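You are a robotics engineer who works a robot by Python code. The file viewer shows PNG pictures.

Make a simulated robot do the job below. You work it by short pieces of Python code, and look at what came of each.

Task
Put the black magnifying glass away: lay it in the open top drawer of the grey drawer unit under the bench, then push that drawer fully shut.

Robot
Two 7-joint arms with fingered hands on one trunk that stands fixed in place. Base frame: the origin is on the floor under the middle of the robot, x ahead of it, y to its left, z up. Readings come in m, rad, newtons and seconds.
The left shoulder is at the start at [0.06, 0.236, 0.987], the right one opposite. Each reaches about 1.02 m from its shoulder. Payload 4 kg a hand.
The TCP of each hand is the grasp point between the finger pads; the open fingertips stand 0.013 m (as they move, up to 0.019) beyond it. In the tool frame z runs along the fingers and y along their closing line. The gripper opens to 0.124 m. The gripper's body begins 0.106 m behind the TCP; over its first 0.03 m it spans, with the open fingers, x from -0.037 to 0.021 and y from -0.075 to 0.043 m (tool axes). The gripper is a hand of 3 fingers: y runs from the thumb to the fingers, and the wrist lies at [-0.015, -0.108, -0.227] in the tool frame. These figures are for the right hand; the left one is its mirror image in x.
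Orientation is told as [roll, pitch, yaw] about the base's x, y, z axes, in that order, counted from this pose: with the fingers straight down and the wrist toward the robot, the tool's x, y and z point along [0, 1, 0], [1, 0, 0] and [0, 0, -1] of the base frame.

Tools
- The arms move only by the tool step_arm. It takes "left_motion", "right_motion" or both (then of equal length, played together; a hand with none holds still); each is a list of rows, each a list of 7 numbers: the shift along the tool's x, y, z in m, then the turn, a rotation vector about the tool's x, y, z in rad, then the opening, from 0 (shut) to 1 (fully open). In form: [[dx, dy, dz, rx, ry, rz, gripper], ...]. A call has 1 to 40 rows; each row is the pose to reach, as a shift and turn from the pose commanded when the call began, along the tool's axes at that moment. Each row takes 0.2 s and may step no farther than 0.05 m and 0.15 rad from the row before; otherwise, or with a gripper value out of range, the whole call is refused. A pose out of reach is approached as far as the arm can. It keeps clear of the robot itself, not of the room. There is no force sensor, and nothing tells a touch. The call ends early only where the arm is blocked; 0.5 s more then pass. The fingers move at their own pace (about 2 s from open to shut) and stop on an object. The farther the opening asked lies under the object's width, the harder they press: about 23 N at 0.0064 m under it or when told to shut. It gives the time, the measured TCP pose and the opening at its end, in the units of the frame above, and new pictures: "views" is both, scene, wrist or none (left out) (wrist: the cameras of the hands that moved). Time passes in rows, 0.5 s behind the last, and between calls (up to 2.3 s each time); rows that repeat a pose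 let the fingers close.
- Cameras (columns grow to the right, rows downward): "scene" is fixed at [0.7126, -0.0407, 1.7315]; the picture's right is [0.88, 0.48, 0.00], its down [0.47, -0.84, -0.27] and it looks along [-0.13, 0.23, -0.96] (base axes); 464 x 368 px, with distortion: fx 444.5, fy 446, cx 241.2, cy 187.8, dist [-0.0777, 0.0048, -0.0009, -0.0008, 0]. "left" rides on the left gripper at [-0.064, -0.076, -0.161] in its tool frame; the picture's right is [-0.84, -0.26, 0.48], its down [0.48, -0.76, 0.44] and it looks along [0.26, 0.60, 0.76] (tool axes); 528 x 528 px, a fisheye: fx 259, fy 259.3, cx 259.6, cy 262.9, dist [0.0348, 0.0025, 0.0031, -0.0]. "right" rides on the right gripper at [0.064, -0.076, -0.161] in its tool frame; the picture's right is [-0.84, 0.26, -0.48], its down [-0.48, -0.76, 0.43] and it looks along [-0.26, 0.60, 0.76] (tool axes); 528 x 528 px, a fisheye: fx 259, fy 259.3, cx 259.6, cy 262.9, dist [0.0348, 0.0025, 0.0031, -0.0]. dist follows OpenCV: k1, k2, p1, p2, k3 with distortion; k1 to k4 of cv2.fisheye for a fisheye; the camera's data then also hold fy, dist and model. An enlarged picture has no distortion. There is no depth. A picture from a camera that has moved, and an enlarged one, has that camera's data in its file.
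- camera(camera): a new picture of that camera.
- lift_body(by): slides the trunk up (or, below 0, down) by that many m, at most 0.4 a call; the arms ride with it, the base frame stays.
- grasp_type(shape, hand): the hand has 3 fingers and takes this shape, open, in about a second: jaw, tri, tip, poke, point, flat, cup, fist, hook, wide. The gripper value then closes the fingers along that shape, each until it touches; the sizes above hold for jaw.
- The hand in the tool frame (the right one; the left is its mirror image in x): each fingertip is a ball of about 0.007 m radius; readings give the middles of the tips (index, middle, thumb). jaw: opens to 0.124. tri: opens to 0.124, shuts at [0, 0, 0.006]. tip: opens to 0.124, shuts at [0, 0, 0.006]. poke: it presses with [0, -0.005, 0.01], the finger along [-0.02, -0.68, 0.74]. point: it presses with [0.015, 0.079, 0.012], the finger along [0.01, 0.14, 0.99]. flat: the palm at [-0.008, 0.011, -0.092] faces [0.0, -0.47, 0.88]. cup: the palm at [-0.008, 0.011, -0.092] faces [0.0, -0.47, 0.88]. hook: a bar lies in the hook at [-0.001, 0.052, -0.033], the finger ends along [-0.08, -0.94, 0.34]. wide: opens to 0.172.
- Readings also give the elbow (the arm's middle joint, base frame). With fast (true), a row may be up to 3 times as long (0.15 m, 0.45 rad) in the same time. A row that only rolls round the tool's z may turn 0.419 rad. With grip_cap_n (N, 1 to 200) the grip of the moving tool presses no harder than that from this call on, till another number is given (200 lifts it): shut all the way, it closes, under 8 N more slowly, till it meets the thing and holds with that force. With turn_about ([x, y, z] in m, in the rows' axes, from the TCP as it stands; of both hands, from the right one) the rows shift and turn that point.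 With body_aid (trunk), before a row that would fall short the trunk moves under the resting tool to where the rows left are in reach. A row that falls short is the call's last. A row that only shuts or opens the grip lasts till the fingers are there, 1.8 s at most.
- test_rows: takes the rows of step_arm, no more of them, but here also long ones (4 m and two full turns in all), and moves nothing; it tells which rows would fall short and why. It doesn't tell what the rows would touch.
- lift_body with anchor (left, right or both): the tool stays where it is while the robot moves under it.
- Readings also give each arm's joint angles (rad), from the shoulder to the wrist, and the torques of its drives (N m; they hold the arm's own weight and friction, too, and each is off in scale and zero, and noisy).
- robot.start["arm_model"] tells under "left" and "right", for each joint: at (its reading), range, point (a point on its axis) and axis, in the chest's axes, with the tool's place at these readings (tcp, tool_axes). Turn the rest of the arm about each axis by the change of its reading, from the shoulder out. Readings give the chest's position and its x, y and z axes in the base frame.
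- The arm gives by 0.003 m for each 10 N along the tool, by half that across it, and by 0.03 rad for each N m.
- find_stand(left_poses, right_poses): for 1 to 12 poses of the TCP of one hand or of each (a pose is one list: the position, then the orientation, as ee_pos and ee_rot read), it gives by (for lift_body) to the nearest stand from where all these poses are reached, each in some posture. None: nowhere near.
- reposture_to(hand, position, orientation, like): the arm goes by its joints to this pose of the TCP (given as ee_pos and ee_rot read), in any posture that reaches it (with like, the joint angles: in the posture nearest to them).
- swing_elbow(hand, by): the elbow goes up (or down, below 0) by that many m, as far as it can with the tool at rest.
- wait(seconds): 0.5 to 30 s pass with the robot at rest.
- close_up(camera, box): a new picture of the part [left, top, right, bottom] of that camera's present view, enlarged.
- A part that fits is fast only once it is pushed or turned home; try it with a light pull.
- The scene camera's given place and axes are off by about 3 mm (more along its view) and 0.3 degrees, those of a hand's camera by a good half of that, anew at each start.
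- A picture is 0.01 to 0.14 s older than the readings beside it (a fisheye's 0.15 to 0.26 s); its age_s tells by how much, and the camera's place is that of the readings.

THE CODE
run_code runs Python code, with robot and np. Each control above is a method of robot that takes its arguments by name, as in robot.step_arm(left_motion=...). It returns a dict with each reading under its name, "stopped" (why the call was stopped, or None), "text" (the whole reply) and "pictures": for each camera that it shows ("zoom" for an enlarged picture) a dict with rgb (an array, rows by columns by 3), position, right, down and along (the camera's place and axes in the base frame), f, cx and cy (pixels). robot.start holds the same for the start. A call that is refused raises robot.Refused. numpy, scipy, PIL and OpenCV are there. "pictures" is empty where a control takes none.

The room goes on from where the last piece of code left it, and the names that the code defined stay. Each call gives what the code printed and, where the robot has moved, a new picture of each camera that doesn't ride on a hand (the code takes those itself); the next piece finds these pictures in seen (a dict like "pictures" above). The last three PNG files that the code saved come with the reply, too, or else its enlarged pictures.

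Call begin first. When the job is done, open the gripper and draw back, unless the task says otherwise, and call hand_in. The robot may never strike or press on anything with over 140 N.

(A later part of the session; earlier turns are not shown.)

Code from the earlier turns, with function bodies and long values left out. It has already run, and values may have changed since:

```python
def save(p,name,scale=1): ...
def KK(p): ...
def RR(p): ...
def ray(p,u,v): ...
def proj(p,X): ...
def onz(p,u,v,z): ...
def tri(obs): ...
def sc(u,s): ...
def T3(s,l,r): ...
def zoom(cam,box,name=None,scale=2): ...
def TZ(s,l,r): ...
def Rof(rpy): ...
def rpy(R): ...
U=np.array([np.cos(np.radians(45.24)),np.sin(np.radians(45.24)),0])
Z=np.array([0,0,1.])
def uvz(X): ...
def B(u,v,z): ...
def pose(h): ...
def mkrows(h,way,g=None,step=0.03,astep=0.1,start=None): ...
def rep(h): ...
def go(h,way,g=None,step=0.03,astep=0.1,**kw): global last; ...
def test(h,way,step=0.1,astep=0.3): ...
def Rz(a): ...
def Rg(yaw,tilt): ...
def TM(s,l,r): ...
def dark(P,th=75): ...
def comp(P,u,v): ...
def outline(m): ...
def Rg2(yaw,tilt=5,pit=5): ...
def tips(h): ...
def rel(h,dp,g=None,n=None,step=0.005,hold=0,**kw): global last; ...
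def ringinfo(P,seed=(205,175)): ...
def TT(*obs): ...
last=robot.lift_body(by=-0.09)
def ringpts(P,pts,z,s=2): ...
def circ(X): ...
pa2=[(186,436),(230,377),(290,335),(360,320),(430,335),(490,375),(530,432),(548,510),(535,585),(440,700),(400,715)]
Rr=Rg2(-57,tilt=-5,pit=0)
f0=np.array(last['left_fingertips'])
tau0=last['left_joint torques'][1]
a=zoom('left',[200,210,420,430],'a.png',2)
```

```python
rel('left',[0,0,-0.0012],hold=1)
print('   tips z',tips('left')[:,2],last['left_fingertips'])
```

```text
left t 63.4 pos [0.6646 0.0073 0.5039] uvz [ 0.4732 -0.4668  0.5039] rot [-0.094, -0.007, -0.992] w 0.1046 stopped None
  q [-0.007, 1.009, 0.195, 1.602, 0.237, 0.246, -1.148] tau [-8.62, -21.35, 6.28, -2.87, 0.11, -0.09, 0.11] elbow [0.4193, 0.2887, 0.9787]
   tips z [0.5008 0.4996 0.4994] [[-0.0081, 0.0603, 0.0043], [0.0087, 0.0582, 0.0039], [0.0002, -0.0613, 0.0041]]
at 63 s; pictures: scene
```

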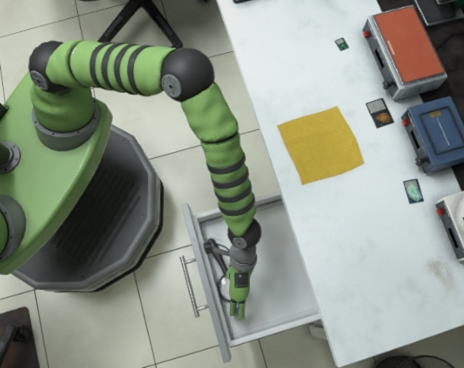

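```python
rel('left',[0,0,0.0015],hold=1)
rel('left',[0,0,0],g=0.72,hold=1)
rel('left',[0,0,0],g=0.0,hold=3,grip_cap_n=12)
print([uvz(t) for t in tips('left')],last['left_fingertips'])
a=zoom('left',[200,210,420,430],'a.png',2)
```

```text
left t 64.1 pos [0.6647 0.0072 0.5044] uvz [ 0.4732 -0.4669  0.5044] rot [-0.095, -0.006, -0.995] w 0.1054 stopped None
  q [-0.005, 1.007, 0.195, 1.6, 0.236, 0.251, -1.148] tau [-9.19, -23.07, 5.71, -4.31, 0.07, -0.32, 0.16] elbow [0.4193, 0.2887, 0.9787]
left t 65.6 pos [0.6637 0.0078 0.5046] uvz [ 0.4729 -0.4658  0.5046] rot [-0.096, 0.005, -0.994] w 0.0874 stopped None
  q [-0.019, 1.005, 0.182, 1.599, 0.236, 0.26, -1.138] tau [-8.62, -22.3, 5.44, -4.16, 0.04, -0.31, 0.04] elbow [0.418, 0.2836, 0.9817]
left t 66.8 pos [0.6639 0.0078 0.5044] uvz [ 0.473  -0.4659  0.5044] rot [-0.096, 0.007, -0.995] w 0.0855 stopped None
  q [-0.019, 1.005, 0.18, 1.597, 0.236, 0.262, -1.138] tau [-8.58, -22.66, 5.38, -3.98, 0.04, -0.22, 0.04] elbow [0.4147, 0.2827, 0.9807]
[array([ 0.4547, -0.5106,  0.5003]), array([ 0.4714, -0.5155,  0.4992]), array([ 0.483 , -0.4181,  0.4995])] [[-0.008, 0.0476, 0.0046], [0.0094, 0.0488, 0.004], [0.0001, -0.0488, 0.0053]]
at 67 s; pictures: scene, a.png
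```

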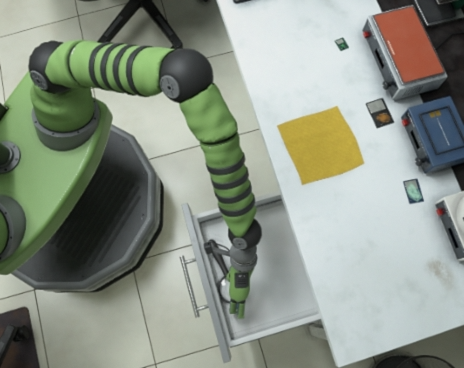

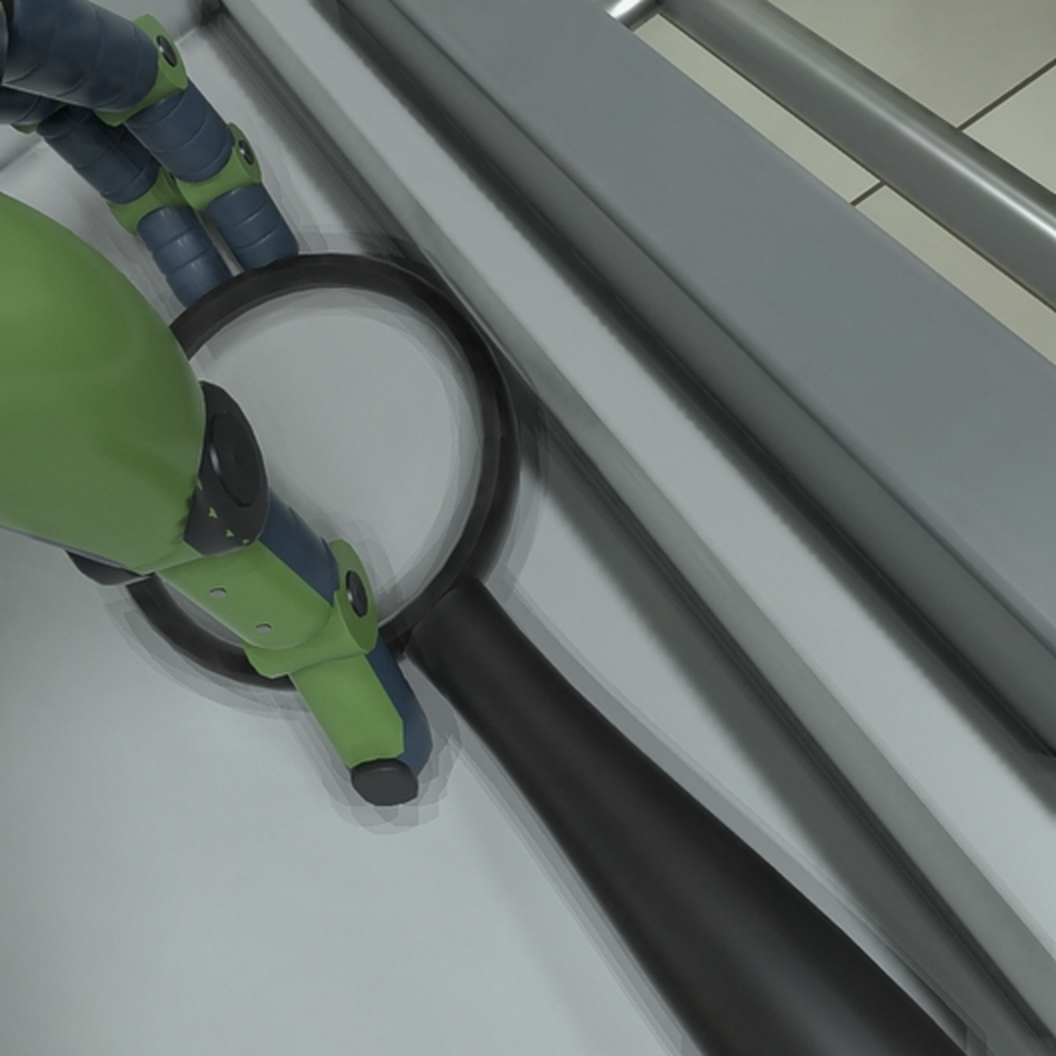

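```python
rel('left',0.02*Z+0.018*U,step=0.004)
print(last['left_fingertips'])
a=zoom('left',[200,210,420,430],'a.png',2)
c=zoom('right',[60,130,180,230],'c.png',2)
```

```text
left t 68.7 pos [0.6764 0.0216 0.5219] uvz [ 0.4916 -0.4651  0.5219] rot [-0.095, 0.003, -0.997] w 0.0447 stopped None
  q [-0.01, 0.979, 0.176, 1.569, 0.229, 0.316, -1.133] tau [-9.01, -25.73, 7.06, -5.0, 0.37, -0.27, 0.11] elbow [0.4105, 0.2908, 0.9906]
[[-0.0067, 0.0254, 0.003], [0.0083, 0.0319, 0.0048], [0.0005, -0.0231, 0.0092]]
at 69 s; pictures: scene, a.png, c.png
```

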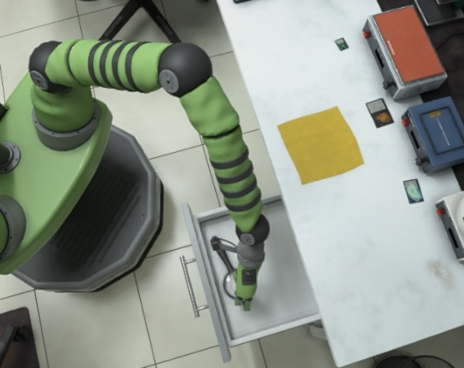

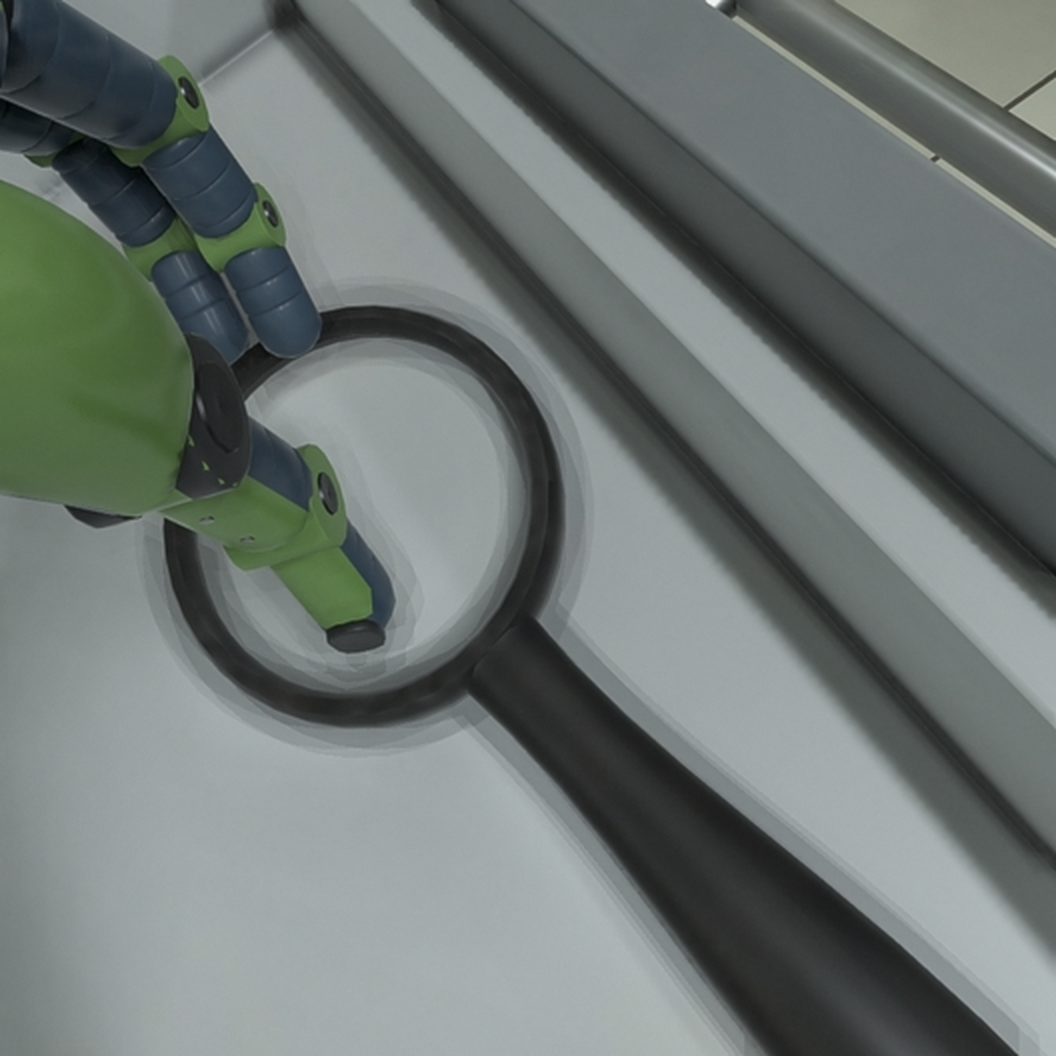

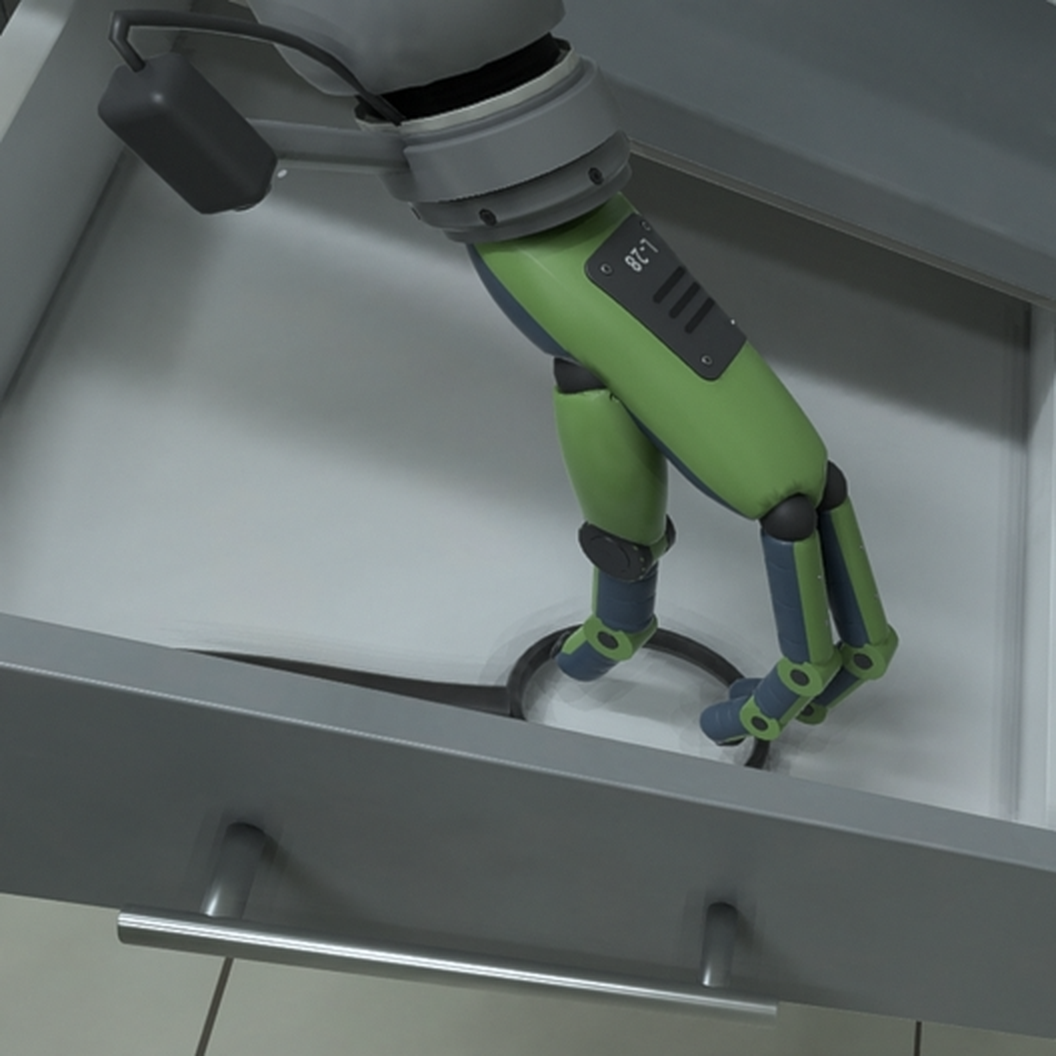

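```python
pa3=[(330,310),(400,308),(470,340),(530,400),(562,480),(555,570),(440,710),(370,727),(290,712),(220,665),(175,595),(164,530)]
for z in (0.496,0.499): print(z,circ(ringpts(a,pa3,z)),ringpts(a,[(505,655),(600,765),(800,960)],z))
rel('left',[0,0,0],g=0.36,hold=1)
r=go('left',[(B(0.50,-0.45,0.62),Rr)],step=0.015)
r=go('left',[(B(0.51,-0.41,0.62),Rg2(50,0,5))],step=0.02,astep=0.08)
a=zoom('left',[230,230,450,450],'a.png',2)
```

```text
0.496 [ 0.4894 -0.4627  0.043 ] [[ 0.4798 -0.4208  0.496 ]
 [ 0.4764 -0.3988  0.496 ]
 [ 0.4677 -0.3653  0.496 ]]
0.499 [ 0.489  -0.4615  0.0424] [[ 0.4795 -0.4202  0.499 ]
 [ 0.4762 -0.3985  0.499 ]
 [ 0.4676 -0.3656  0.499 ]]
left t 71.2 pos [0.6765 0.0216 0.5219] uvz [ 0.4917 -0.4651  0.5219] rot [-0.095, 0.003, -0.997] w 0.0456 stopped None
  q [-0.01, 0.979, 0.176, 1.569, 0.229, 0.316, -1.133] tau [-9.51, -25.18, 6.81, -4.83, 0.31, -0.24, 0.15] elbow [0.4105, 0.2908, 0.9906]
left t 73.2 pos [0.6691 0.038  0.6217] uvz [ 0.4981 -0.4483  0.6217] rot [-0.087, 0.004, -0.996] w 0.0456 stopped None
  q [-0.066, 0.787, 0.143, 1.614, 0.216, 0.443, -1.047] tau [-9.28, -23.89, 5.98, -5.9, 0.32, -0.26, 0.18] elbow [0.3676, 0.2998, 1.0541]
left t 78.6 pos [0.6522 0.0727 0.6197] uvz [ 0.5109 -0.4119  0.6197] rot [-0.005, 0.081, 0.872] w 0.0456 stopped None
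  q [-1.192, 1.415, -1.344, 1.695, 0.703, 0.719, 0.75] tau [-6.25, -21.34, -7.44, -3.86, -0.29, -0.52, 0.14] elbow [0.2419, -0.0762, 0.9785]
at 79 s; pictures: scene, a.png
```

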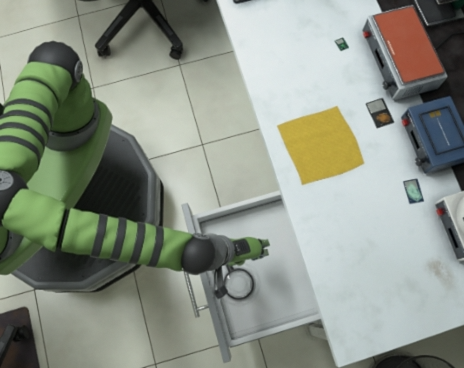

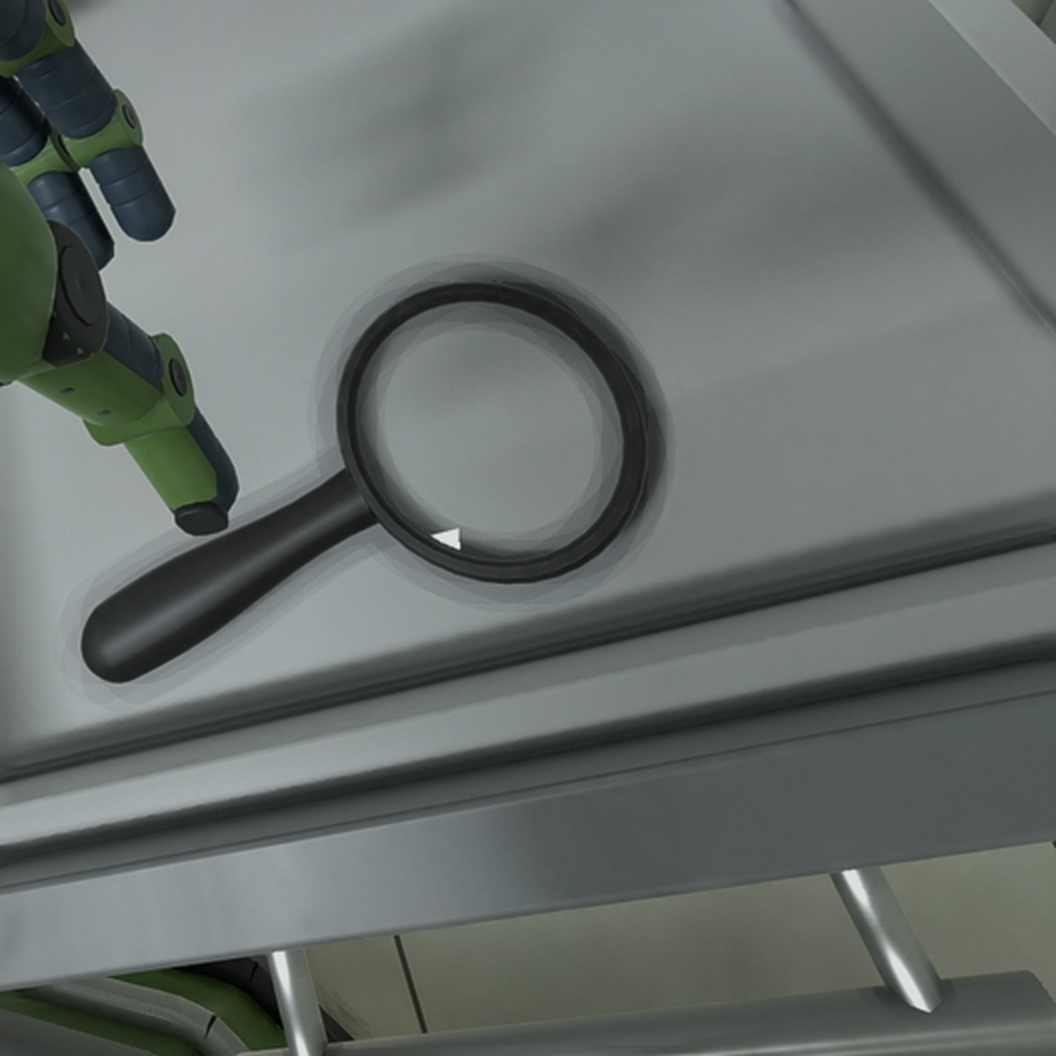

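```python
pc=np.array([0.6764,0.0216,0.5219]);Rc=Rof([-0.095,0.003,-0.997])
for nm,(u,v) in dict(tip=(558,665),ip=(588,630),mcp=(580,535),base=(555,400),heel=(470,255),flange=(385,195),pip=(898,640),dip=(830,705)).items():
    o,dd=ray(c,sc(u,2),sc(v,2));o=Rc.T@(o-pc);dd=Rc.T@dd;X=o-dd*o[0]/dd[0];print(nm,X)
pa4=[(337,420),(360,340),(410,296),(470,281),(550,298),(615,360),(645,430),(630,510),(580,567),(520,582),(440,563),(385,520)]
for z in (0.496,0.499): print(z,circ(ringpts(a,pa4,z)),ringpts(a,[(360,497),(290,538),(120,640)],z))
```

```text
tip [ 0.     -0.0332  0.0125]
ip [ 0.     -0.0242 -0.0093]
mcp [ 0.     -0.0278 -0.0491]
base [ 0.     -0.0359 -0.0962]
heel [ 0.     -0.058  -0.1313]
flange [-0.     -0.0784 -0.1375]
pip [ 0.      0.0725 -0.0598]
dip [ 0.      0.0556 -0.0182]
0.496 [ 0.4899 -0.4623  0.0423] [[ 0.4797 -0.4203  0.496 ]
 [ 0.4744 -0.395   0.496 ]
 [ 0.46   -0.3294  0.496 ]]
0.499 [ 0.4895 -0.4625  0.0419] [[ 0.4795 -0.4209  0.499 ]
 [ 0.4742 -0.3959  0.499 ]
 [ 0.46   -0.331   0.499 ]]
at 79 s; pictures: none, as the robot has not moved
```

```python
Rn=Rg2(57.7,0,4)
rel('left',[0,0,0],g=0.30,hold=1)
Gn=B(0.4748,-0.3975,0)
test('left',[(Gn+0.6*Z,Rn),(Gn+0.5*Z,Rn)],step=0.02)
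r=go('left',[(Gn+0.61*Z+0.004*U,Rn),(Gn+0.527*Z+0.002*U,Rn)],step=0.01,astep=0.05)
print([uvz(t) for t in tips('left')],last['left_fingertips'])
a=zoom('left',[200,210,420,430],'a.png',2)
b=zoom('scene',[180,200,300,335],'b.png',2)
```

```text
left t 80.3 pos [0.6522 0.0727 0.6197] uvz [ 0.5109 -0.4119  0.6197] rot [-0.005, 0.081, 0.872] w 0.037 stopped None
  q [-1.19, 1.414, -1.344, 1.695, 0.703, 0.719, 0.749] tau [-6.82, -21.68, -7.54, -3.58, -0.2, -0.58, 0.14] elbow [0.2419, -0.0762, 0.9785]
every row is in reach
left fingertips at the last pose, as now bent (base frame): [[0.637, 0.074, 0.493], [0.622, 0.082, 0.493], [0.603, 0.034, 0.494]]
left t 83.5 pos [0.6176 0.0561 0.5274] uvz [ 0.4747 -0.399   0.5274] rot [0.0, 0.069, 1.009] w 0.0375 stopped None
  q [-1.227, 1.581, -1.267, 1.742, 0.787, 0.691, 0.934] tau [-5.98, -22.22, -7.66, -2.17, -0.19, -0.6, 0.16] elbow [0.2305, -0.108, 0.9157]
[array([ 0.5011, -0.4008,  0.5204]), array([ 0.4963, -0.3839,  0.5207]), array([ 0.4491, -0.4031,  0.5217])] [[-0.0075, 0.0258, 0.0052], [0.0101, 0.0248, 0.005], [0.0016, -0.0254, 0.0075]]
at 83 s; pictures: scene, a.png, b.png
```

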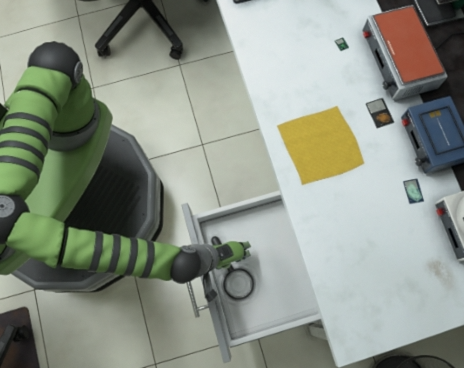

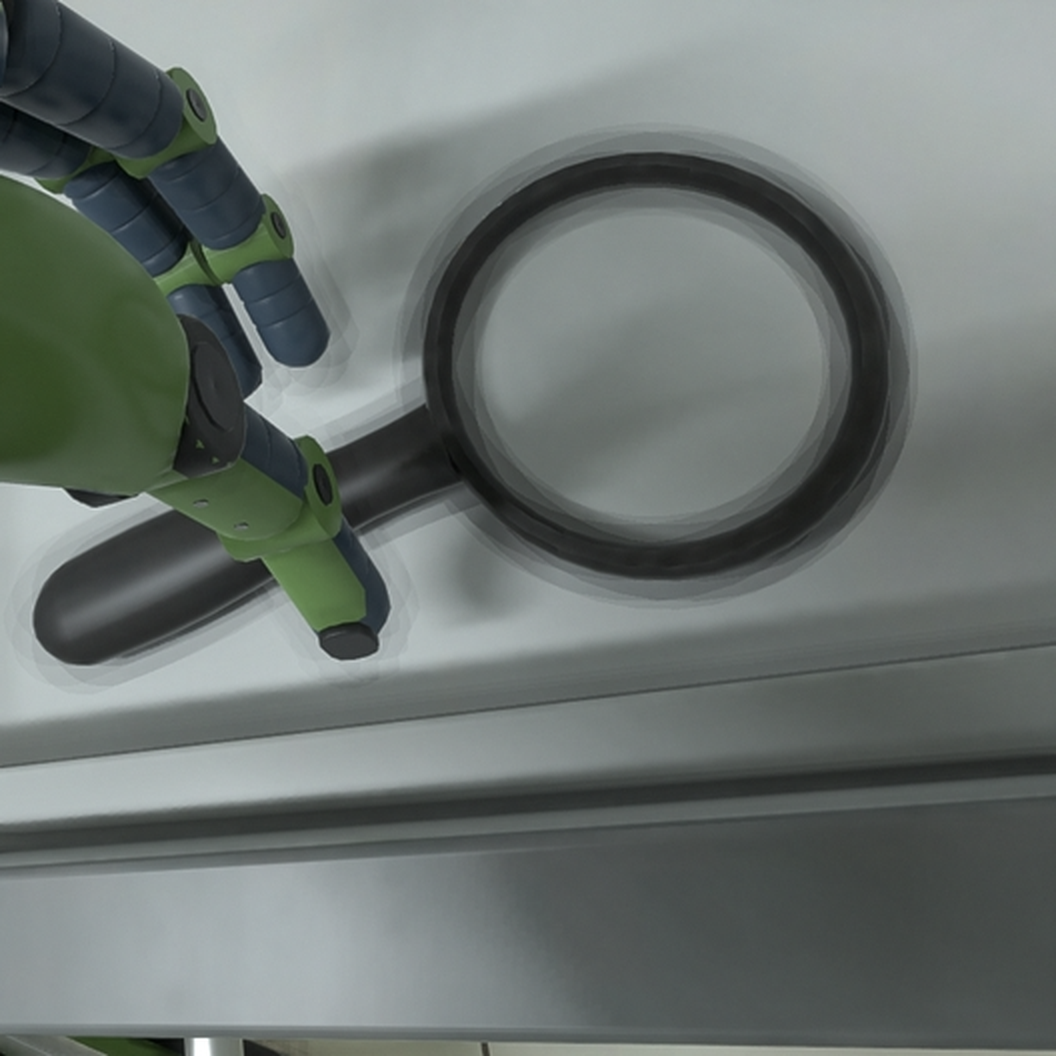

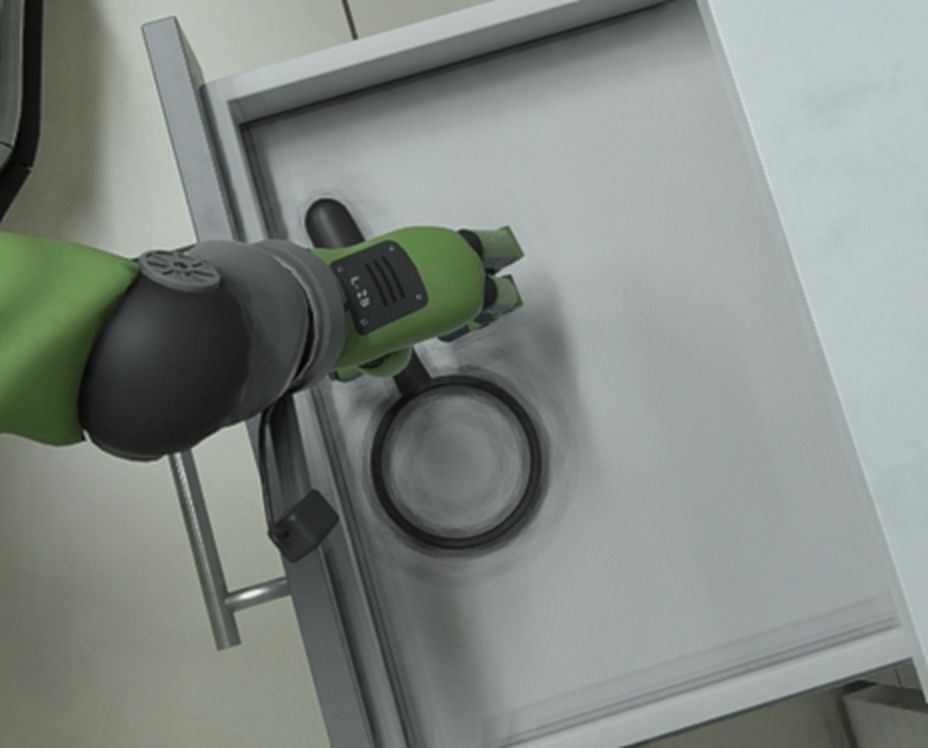

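```python
print(ringpts(a,[(442,447),(345,492),(90,610)],0.498))
rel('left',-0.019*Z,step=0.004)
f0=np.array(last['left_fingertips']);tau0=last['left_joint torques'][1]
for i in range(6):
    rel('left',[0,0,-0.0012],hold=1)
    df=np.abs(np.array(last['left_fingertips'])-f0).max()
    print('   tips z',tips('left')[:,2],'df',df)
    if df>0.0004 or last['left_joint torques'][1]>tau0+1.6: break
a=zoom('left',[200,210,420,430],'a.png',2)
```

```text
[[ 0.4782 -0.4199  0.498 ]
 [ 0.4735 -0.3973  0.498 ]
 [ 0.4597 -0.3306  0.498 ]]
left t 84.9 pos [0.6184 0.058  0.5083] uvz [ 0.4766 -0.3983  0.5083] rot [0.0, 0.069, 1.009] w 0.0375 stopped None
  q [-1.211, 1.6, -1.244, 1.737, 0.799, 0.665, 0.942] tau [-6.97, -22.61, -7.6, -1.62, -0.17, -0.59, 0.14] elbow [0.2352, -0.1072, 0.9082]
left t 85.5 pos [0.6184 0.0578 0.5066] uvz [ 0.4765 -0.3984  0.5066] rot [0.0, 0.069, 1.009] w 0.0375 stopped None
  q [-1.211, 1.602, -1.243, 1.735, 0.801, 0.665, 0.944] tau [-6.0, -22.43, -7.73, -2.11, -0.29, -0.45, 0.19] elbow [0.2347, -0.1093, 0.9036]
   tips z [0.4996 0.4999 0.5009] df 0.0
left t 86.4 pos [0.6194 0.0572 0.5056] uvz [ 0.4768 -0.3995  0.5056] rot [0.0, 0.069, 1.009] w 0.0375 stopped None
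  q [-1.21, 1.604, -1.239, 1.735, 0.801, 0.663, 0.946] tau [-5.93, -23.3, -7.82, -1.67, -0.31, -0.59, 0.1] elbow [0.2354, -0.1109, 0.9051]
   tips z [0.4986 0.4989 0.4999] df 0.0
left t 87.1 pos [0.6186 0.0586 0.5059] uvz [ 0.4772 -0.398   0.5059] rot [0.0, 0.069, 1.009] w 0.0375 stopped None
  q [-1.211, 1.613, -1.244, 1.735, 0.815, 0.665, 0.937] tau [-5.91, -21.8, -7.28, -1.41, -0.11, -0.52, 0.11] elbow [0.2376, -0.1106, 0.9005]
   tips z [0.4991 0.4992 0.5002] df 0.0009000000000000015
at 87 s; pictures: scene, a.png
```

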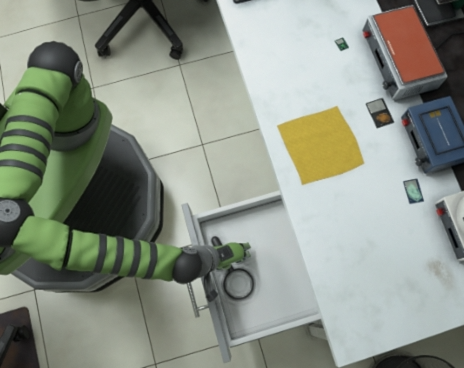

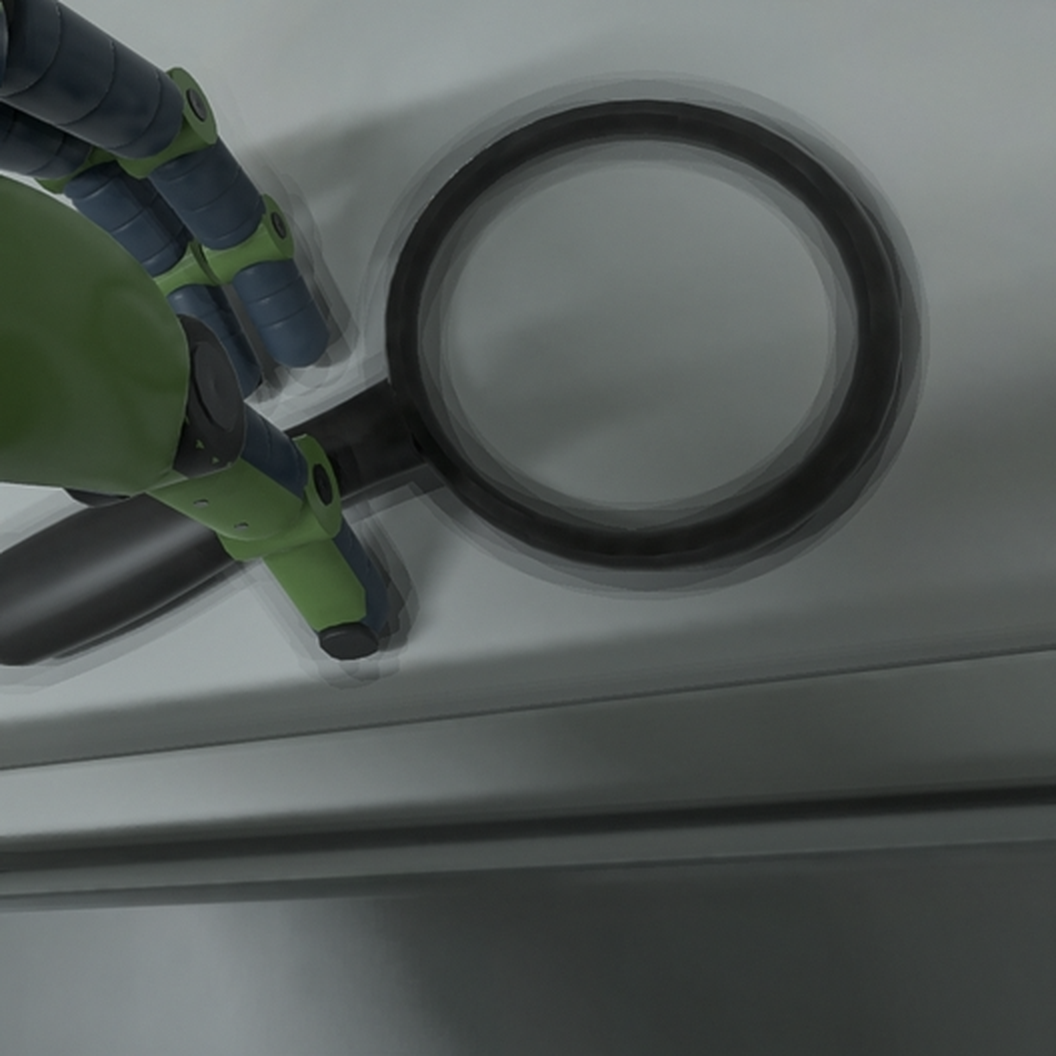

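```python
rel('left',-0.0015*U+0.0003*Z,g=0.0,hold=6,grip_cap_n=16)
print(last['left_fingertips'])
z0=last['left_ee_pos'][2]
a0=zoom('left',[200,210,420,430],'a0.png',1)
if last['left_width']>0.011:
    p,R=pose('left')
    go('left',[(p+0.02*Z+0.004*U,R),(B(0.53,-0.41,z0+0.022),Rg2(48,0,4))],step=0.006,astep=0.03)
    a1=zoom('left',[200,210,420,430],'a1.png',1)
    if last['left_width']>0.011:
        p,R=pose('left')
        rel('left',(z0+0.0008-p[2])*Z,step=0.003,hold=1)
    a2=zoom('left',[200,210,420,430],'a2.png',1)
```

```text
left t 88.7 pos [0.6176 0.0569 0.5049] uvz [ 0.4753 -0.3985  0.5049] rot [0.0, 0.068, 1.011] w 0.0154 stopped None
  q [-1.213, 1.613, -1.243, 1.735, 0.815, 0.667, 0.939] tau [-6.12, -22.67, -7.8, -1.89, -0.31, -0.43, 0.16] elbow [0.2352, -0.1122, 0.9012]
[[-0.0077, 0.0125, 0.0039], [0.009, 0.0147, 0.005], [0.0004, -0.0146, 0.0085]]
left t 92.4 pos [0.6639 0.0883 0.527 ] uvz [ 0.5302 -0.4092  0.527 ] rot [-0.003, 0.073, 0.834] w 0.015 stopped None
  q [-1.091, 1.503, -1.225, 1.691, 0.799, 0.545, 0.693] tau [-7.79, -23.94, -7.92, -2.66, -0.14, -0.73, 0.13] elbow [0.2757, -0.079, 0.9324]
left t 94.9 pos [0.6638 0.0882 0.5048] uvz [ 0.53   -0.4092  0.5048] rot [-0.003, 0.073, 0.834] w 0.015 stopped None
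  q [-1.07, 1.525, -1.197, 1.682, 0.812, 0.513, 0.7] tau [-6.7, -22.93, -7.12, -2.62, -0.07, -0.72, 0.13] elbow [0.2816, -0.074, 0.9265]
at 95 s; pictures: scene, a0.png, a1.png, a2.png
```

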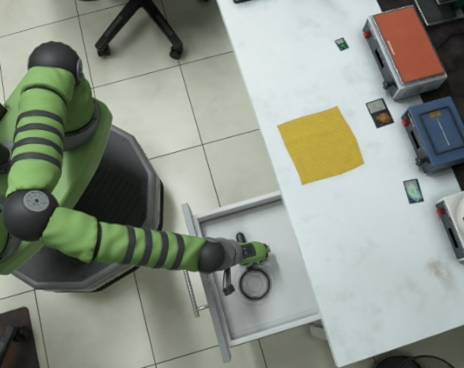

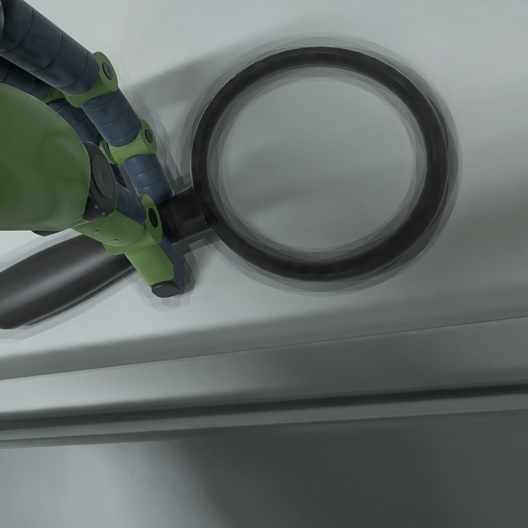

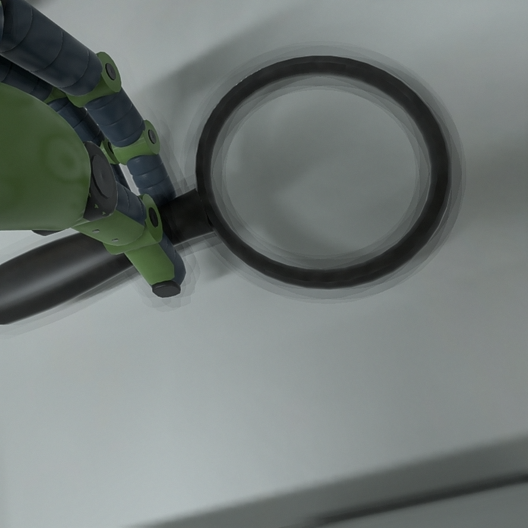

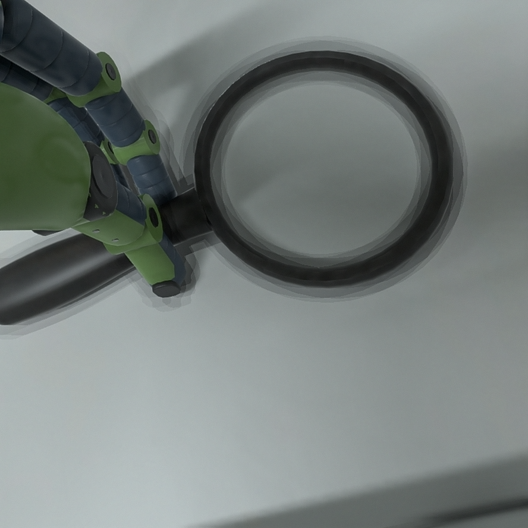

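```python
rel('left',[0,0,0],g=0.2,hold=1)
rel('left',[0,0,0],g=0.36,hold=1)
rel('left',0.04*Z,step=0.008)
r=go('left',[(B(0.51,-0.41,0.66),Rg2(45,0,0))],step=0.02)
L5=robot.camera(camera='left')['pictures']['left'];save(L5,'l5.png',1.7)
c=zoom('right',[20,110,210,270],'c.png',2)
```

```text
left t 96.3 pos [0.6637 0.0879 0.5048] uvz [ 0.5298 -0.4094  0.5048] rot [-0.003, 0.073, 0.834] w 0.0244 stopped None
  q [-1.07, 1.527, -1.197, 1.682, 0.812, 0.513, 0.7] tau [-7.22, -22.74, -7.07, -2.54, -0.1, -0.61, 0.14] elbow [0.2816, -0.074, 0.9265]
left t 97.8 pos [0.6647 0.0876 0.5041] uvz [ 0.5302 -0.4103  0.5041] rot [-0.003, 0.071, 0.837] w 0.0462 stopped None
  q [-1.07, 1.527, -1.199, 1.682, 0.81, 0.515, 0.7] tau [-6.94, -22.24, -4.81, -2.55, 0.04, 0.01, 0.04] elbow [0.2832, -0.0754, 0.9205]
left t 99.3 pos [0.6645 0.0878 0.5447] uvz [ 0.5302 -0.41    0.5447] rot [-0.003, 0.077, 0.834] w 0.0449 stopped None
  q [-1.1, 1.473, -1.241, 1.693, 0.77, 0.569, 0.696] tau [-7.22, -23.16, -7.57, -3.3, -0.21, -0.54, 0.13] elbow [0.2722, -0.0709, 0.945]
left t 101.0 pos [0.6494 0.0727 0.6599] uvz [ 0.5089 -0.4099  0.6599] rot [0.0, -0.002, 0.786] w 0.0447 stopped None
  q [-1.267, 1.388, -1.4, 1.74, 0.665, 0.677, 0.688] tau [-6.68, -21.25, -7.9, -3.49, -0.29, -0.6, 0.09] elbow [0.2126, -0.0806, 0.9926]
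at 101 s; pictures: scene, l5.png, c.png
```

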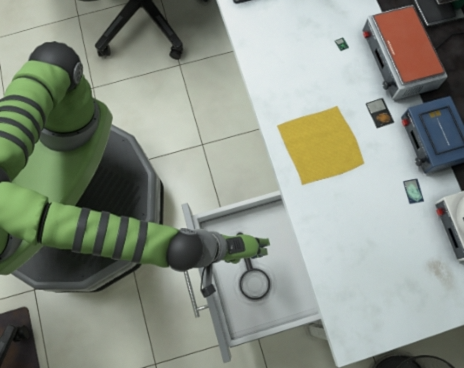

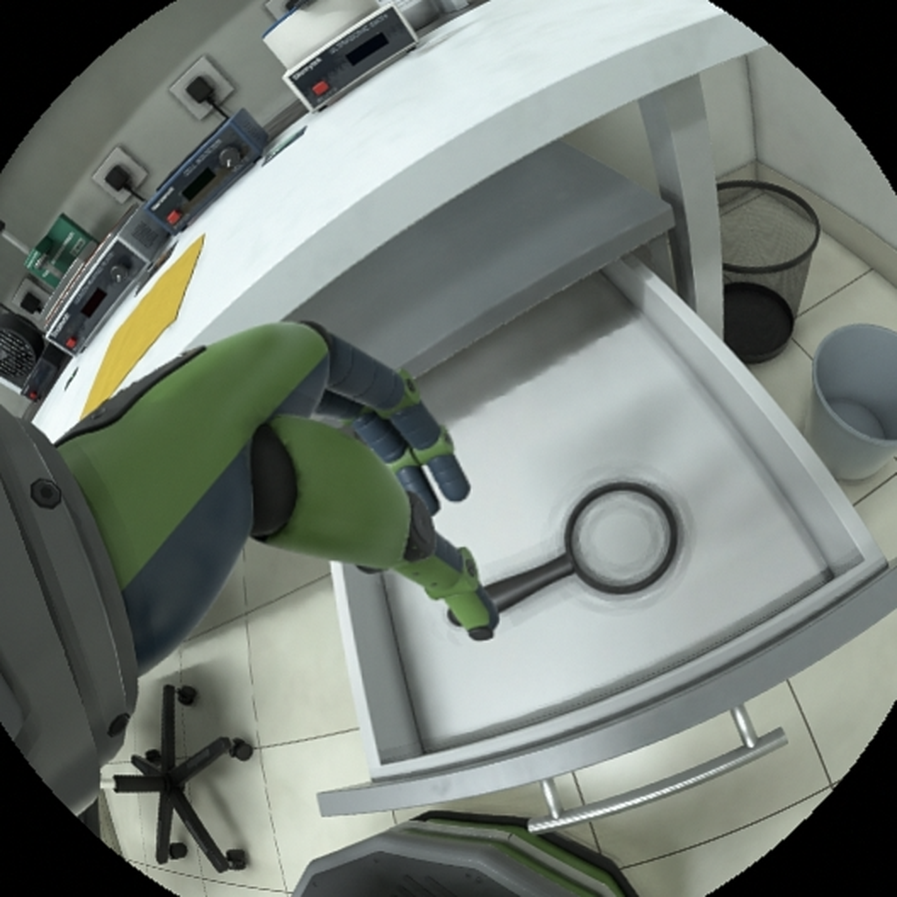

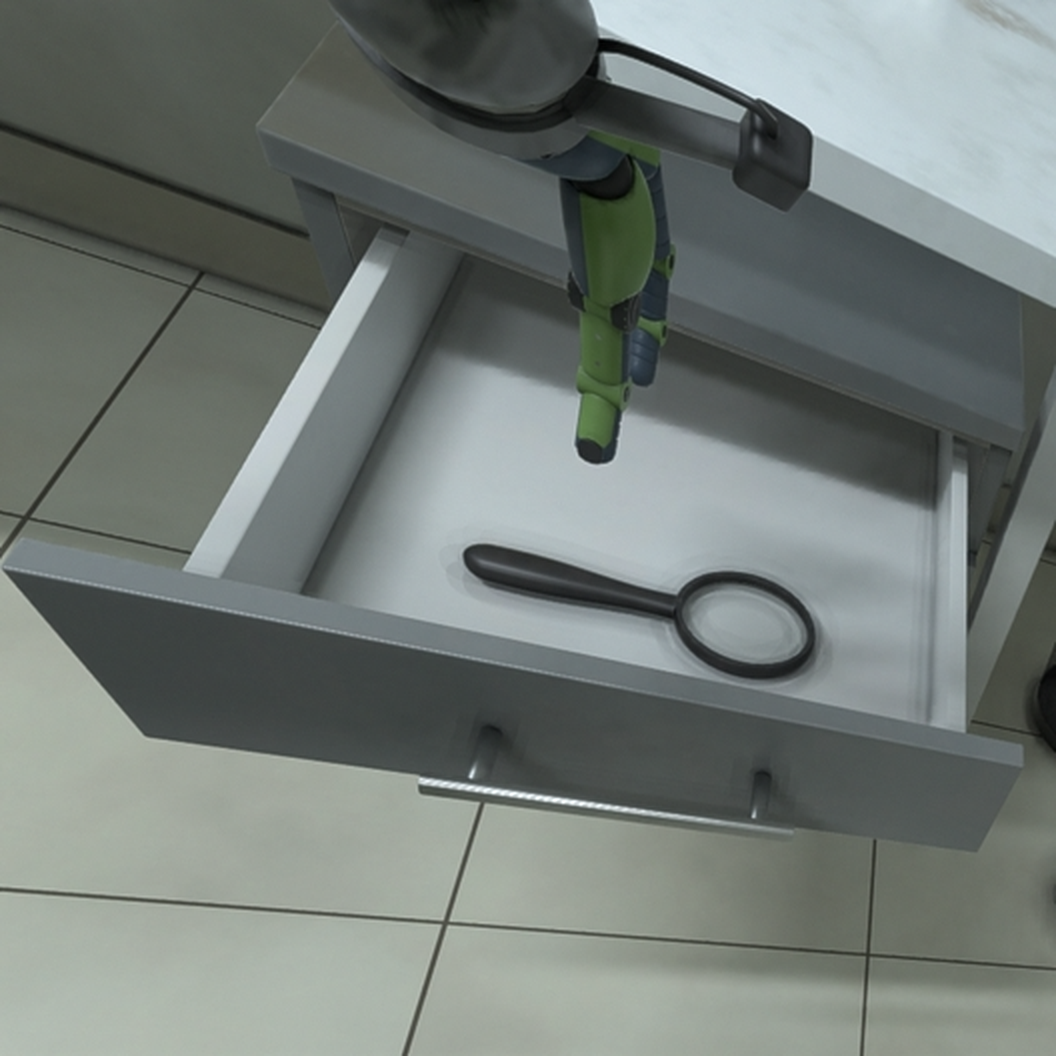

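```python
wl=[(B(0.48,-0.38,0.71),Rg2(45,0,0)),(B(0.48,-0.12,0.71),Rg2(35,0,0))]
test('left',wl)
r=go('left',wl,step=0.025,views='wrist');save(r['pictures']['left'],'l6.png',1.7)
Rpush=Rg2(45.24,0,-70)
print(Rpush)
wr=[(B(0.25,-0.52,0.70),Rg2(40,0,-35)),(B(0.33,-0.43,0.60),Rpush),(B(0.33,-0.43,0.557),Rpush),(B(0.72,-0.43,0.557),Rpush)]
test('right',wr,step=0.04,astep=0.12)
```

```text
every row is in reach
left fingertips at the last pose, as now bent (base frame): [[0.452, 0.267, 0.705], [0.442, 0.28, 0.705], [0.398, 0.239, 0.703]]
left t 104.3 pos [0.4244 0.2564 0.7104] uvz [ 0.4809 -0.1208  0.7104] rot [0.003, 0.001, 0.609] w 0.0447 stopped None
  q [-1.674, 0.794, -1.756, 2.555, 0.487, 0.168, 0.154] tau [-2.8, -5.6, -2.01, -5.42, 0.16, -0.81, 0.19] elbow [0.0714, 0.0689, 1.1695]
[[-0.7101  0.2408  0.6617]
 [ 0.7041  0.2429  0.6672]
 [ 0.      0.9397 -0.342 ]]
right hand would fall short: row 17, 18, 19, 20, 21, 22, 23, 24 (row 17: joint 1, 2 at its end (1 is at the shoulder); short by 0.039 m and 0.0 rad; another posture of the arm reaches the last pose; with body_aid the robot looks for a place from which the rows are in reach)
right fingertips at the last pose, as now bent (base frame): [[0.826, 0.234, 0.618], [0.838, 0.222, 0.618], [0.797, 0.192, 0.49]]
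at 104 s; pictures: scene, l6.png
```

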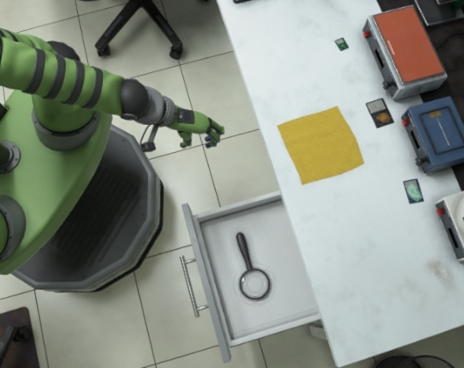

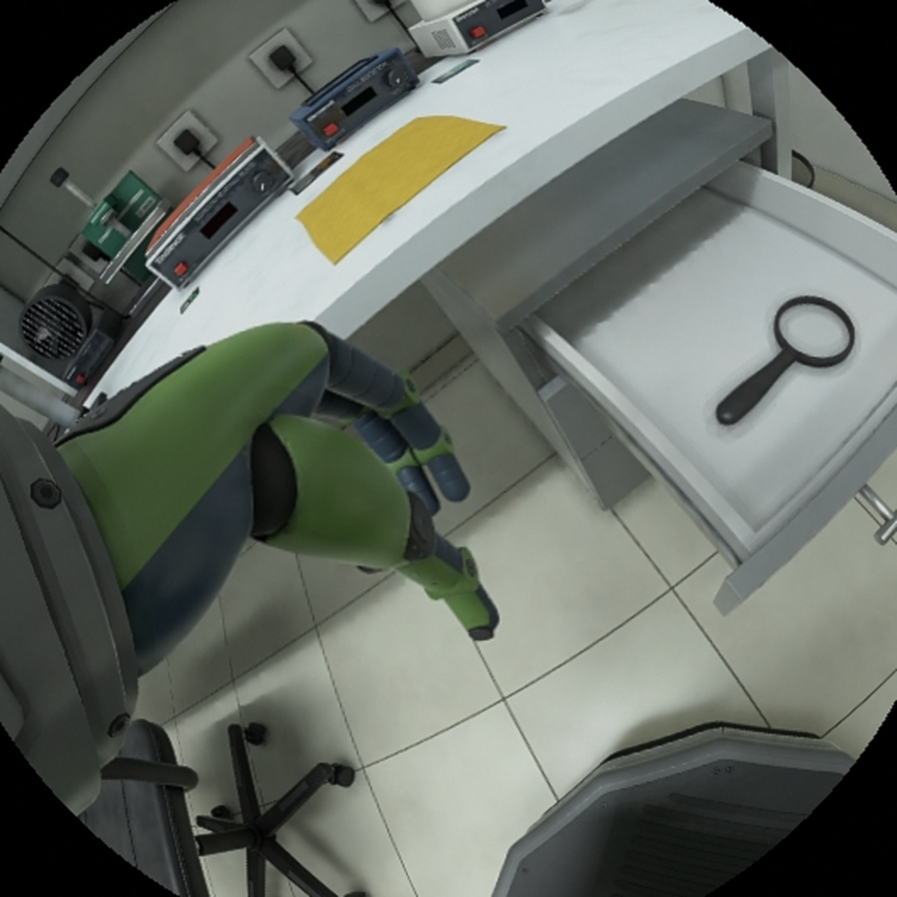

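```python
for yaw,pit,v in ((45,-60,-0.43),(30,-65,-0.43),(20,-60,-0.43),(60,-65,-0.43),(45,-65,-0.55),(45,-50,-0.55)):
    Rq=Rg2(yaw,0,pit);print('==',yaw,pit,v)
    wr=[(B(0.25,-0.55,0.70),Rg2(yaw,0,-35)),(B(0.33,v,0.557),Rq),(B(0.72,v,0.557),Rq)]
    test('right',wr,step=0.04,astep=0.12)
print(robot.find_stand(right_poses=[[*map(float,B(u,-0.43,0.557)),*map(float,rpy(Rpush))] for u in (0.33,0.45,0.6,0.72)])['text'])
print(last['trunk travel left (down, up)'],last['chest position'])
```

```text
== 45 -60 -0.43
right hand would fall short: row 16, 17, 18, 19, 20, 21, 22, 23 (row 16: joint 1, 2 at its end (1 is at the shoulder); short by 0.016 m and 0.0 rad; another posture of the arm reaches the last pose; with body_aid the robot looks for a place from which the rows are in reach)
right fingertips at the last pose, as now bent (base frame): [[0.834, 0.241, 0.612], [0.846, 0.229, 0.613], [0.789, 0.184, 0.495]]
== 30 -65 -0.43
right hand would fall short: row 14, 15, 16, 17, 18, 19, 20, 21, 22 (row 14: joint 1, 2 at its end (1 is at the shoulder); short by 0.034 m and 0.0 rad; another posture of the arm reaches the last pose; with body_aid the robot looks for a place from which the rows are in reach)
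right fingertips at the last pose, as now bent (base frame): [[0.837, 0.232, 0.616], [0.846, 0.217, 0.616], [0.788, 0.194, 0.492]]
== 20 -60 -0.43
right hand would fall short: row 8, 9, 10, 11, 12 (row 8: joint 4 at its end (1 is at the shoulder); short by 0.03 m and 0.07 rad; another posture of the arm reaches the last pose; with body_aid the robot looks for a place from which the rows are in reach)
right fingertips at the last pose, as now bent (base frame): [[0.846, 0.229, 0.613], [0.851, 0.213, 0.613], [0.781, 0.196, 0.495]]
== 60 -65 -0.43
every row is in reach
right fingertips at the last pose, as now bent (base frame): [[0.822, 0.241, 0.616], [0.836, 0.233, 0.616], [0.798, 0.184, 0.492]]
== 45 -65 -0.55
every row is in reach
right fingertips at the last pose, as now bent (base frame): [[0.915, 0.153, 0.616], [0.927, 0.141, 0.616], [0.878, 0.104, 0.493]]
== 45 -50 -0.55
every row is in reach
right fingertips at the last pose, as now bent (base frame): [[0.925, 0.163, 0.605], [0.938, 0.151, 0.605], [0.867, 0.093, 0.502]]
by: -0.1
[-0.17, 0.42] [-0.0, -0.001, 0.807]
at 104 s; pictures: scene
```

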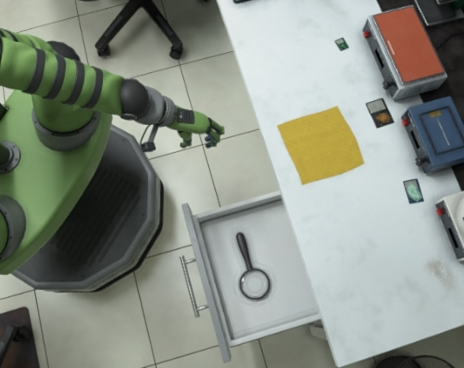

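```python
Rpush=Rg2(47,0,-65);vp=-0.56;zp=0.522
wr=[(B(0.24,-0.57,0.70),Rg2(45,0,-35)),(B(0.31,vp,0.55),Rpush),(B(0.335,vp,zp),Rpush)]
t=test('right',wr+[(B(0.72,vp,zp),Rpush)],step=0.03,astep=0.12)
if 'every row' in t['text']:
    rel('right',[0,0,0],g=0.0,hold=2,grip_cap_n=12)
    r=go('right',wr,step=0.02,astep=0.06,views='wrist');save(r['pictures']['right'],'r7.png',1.7)
    print([uvz(t) for t in tips('right')],last['right_fingertips'])
    b=zoom('scene',[100,230,280,368],'b.png',2)
```

```text
every row is in reach
right fingertips at the last pose, as now bent (base frame): [[0.921, 0.147, 0.581], [0.934, 0.135, 0.581], [0.886, 0.096, 0.458]]
right t 110.5 pos [ 0.5    -0.3296  0.8417] uvz [ 0.118  -0.5871  0.8417] rot [0.004, -0.002, 0.349] w 0.0001 stopped None
  q [0.112, -0.129, -0.017, 2.087, -0.01, 0.576, -0.579] tau [-2.65, -6.1, 4.02, -7.64, 0.43, -0.88, -0.04] elbow [0.048, -0.374, 1.1811]
right t 114.2 pos [ 0.5812 -0.221   0.6773] uvz [ 0.2523 -0.5683  0.6773] rot [-0.001, -0.688, 0.791] w 0.0001 stopped stopped in row 17 (right hand): the arm was blocked; the commanded pose is now the measured one
  q [0.143, 0.436, -0.288, 2.25, 1.803, 1.044, -2.868] tau [-3.91, -12.54, 2.51, -4.07, 0.36, 1.54, 0.07] elbow [0.2565, -0.3912, 1.1157]
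[array([ 0.2576, -0.5603,  0.6756]), array([ 0.2575, -0.5777,  0.6752]), array([ 0.2527, -0.5693,  0.6685])] [[0.008, 0.003, 0.0046], [-0.0094, 0.0027, 0.0049], [-0.001, -0.0053, 0.007]]
at 115 s; pictures: scene, r7.png, b.png
```

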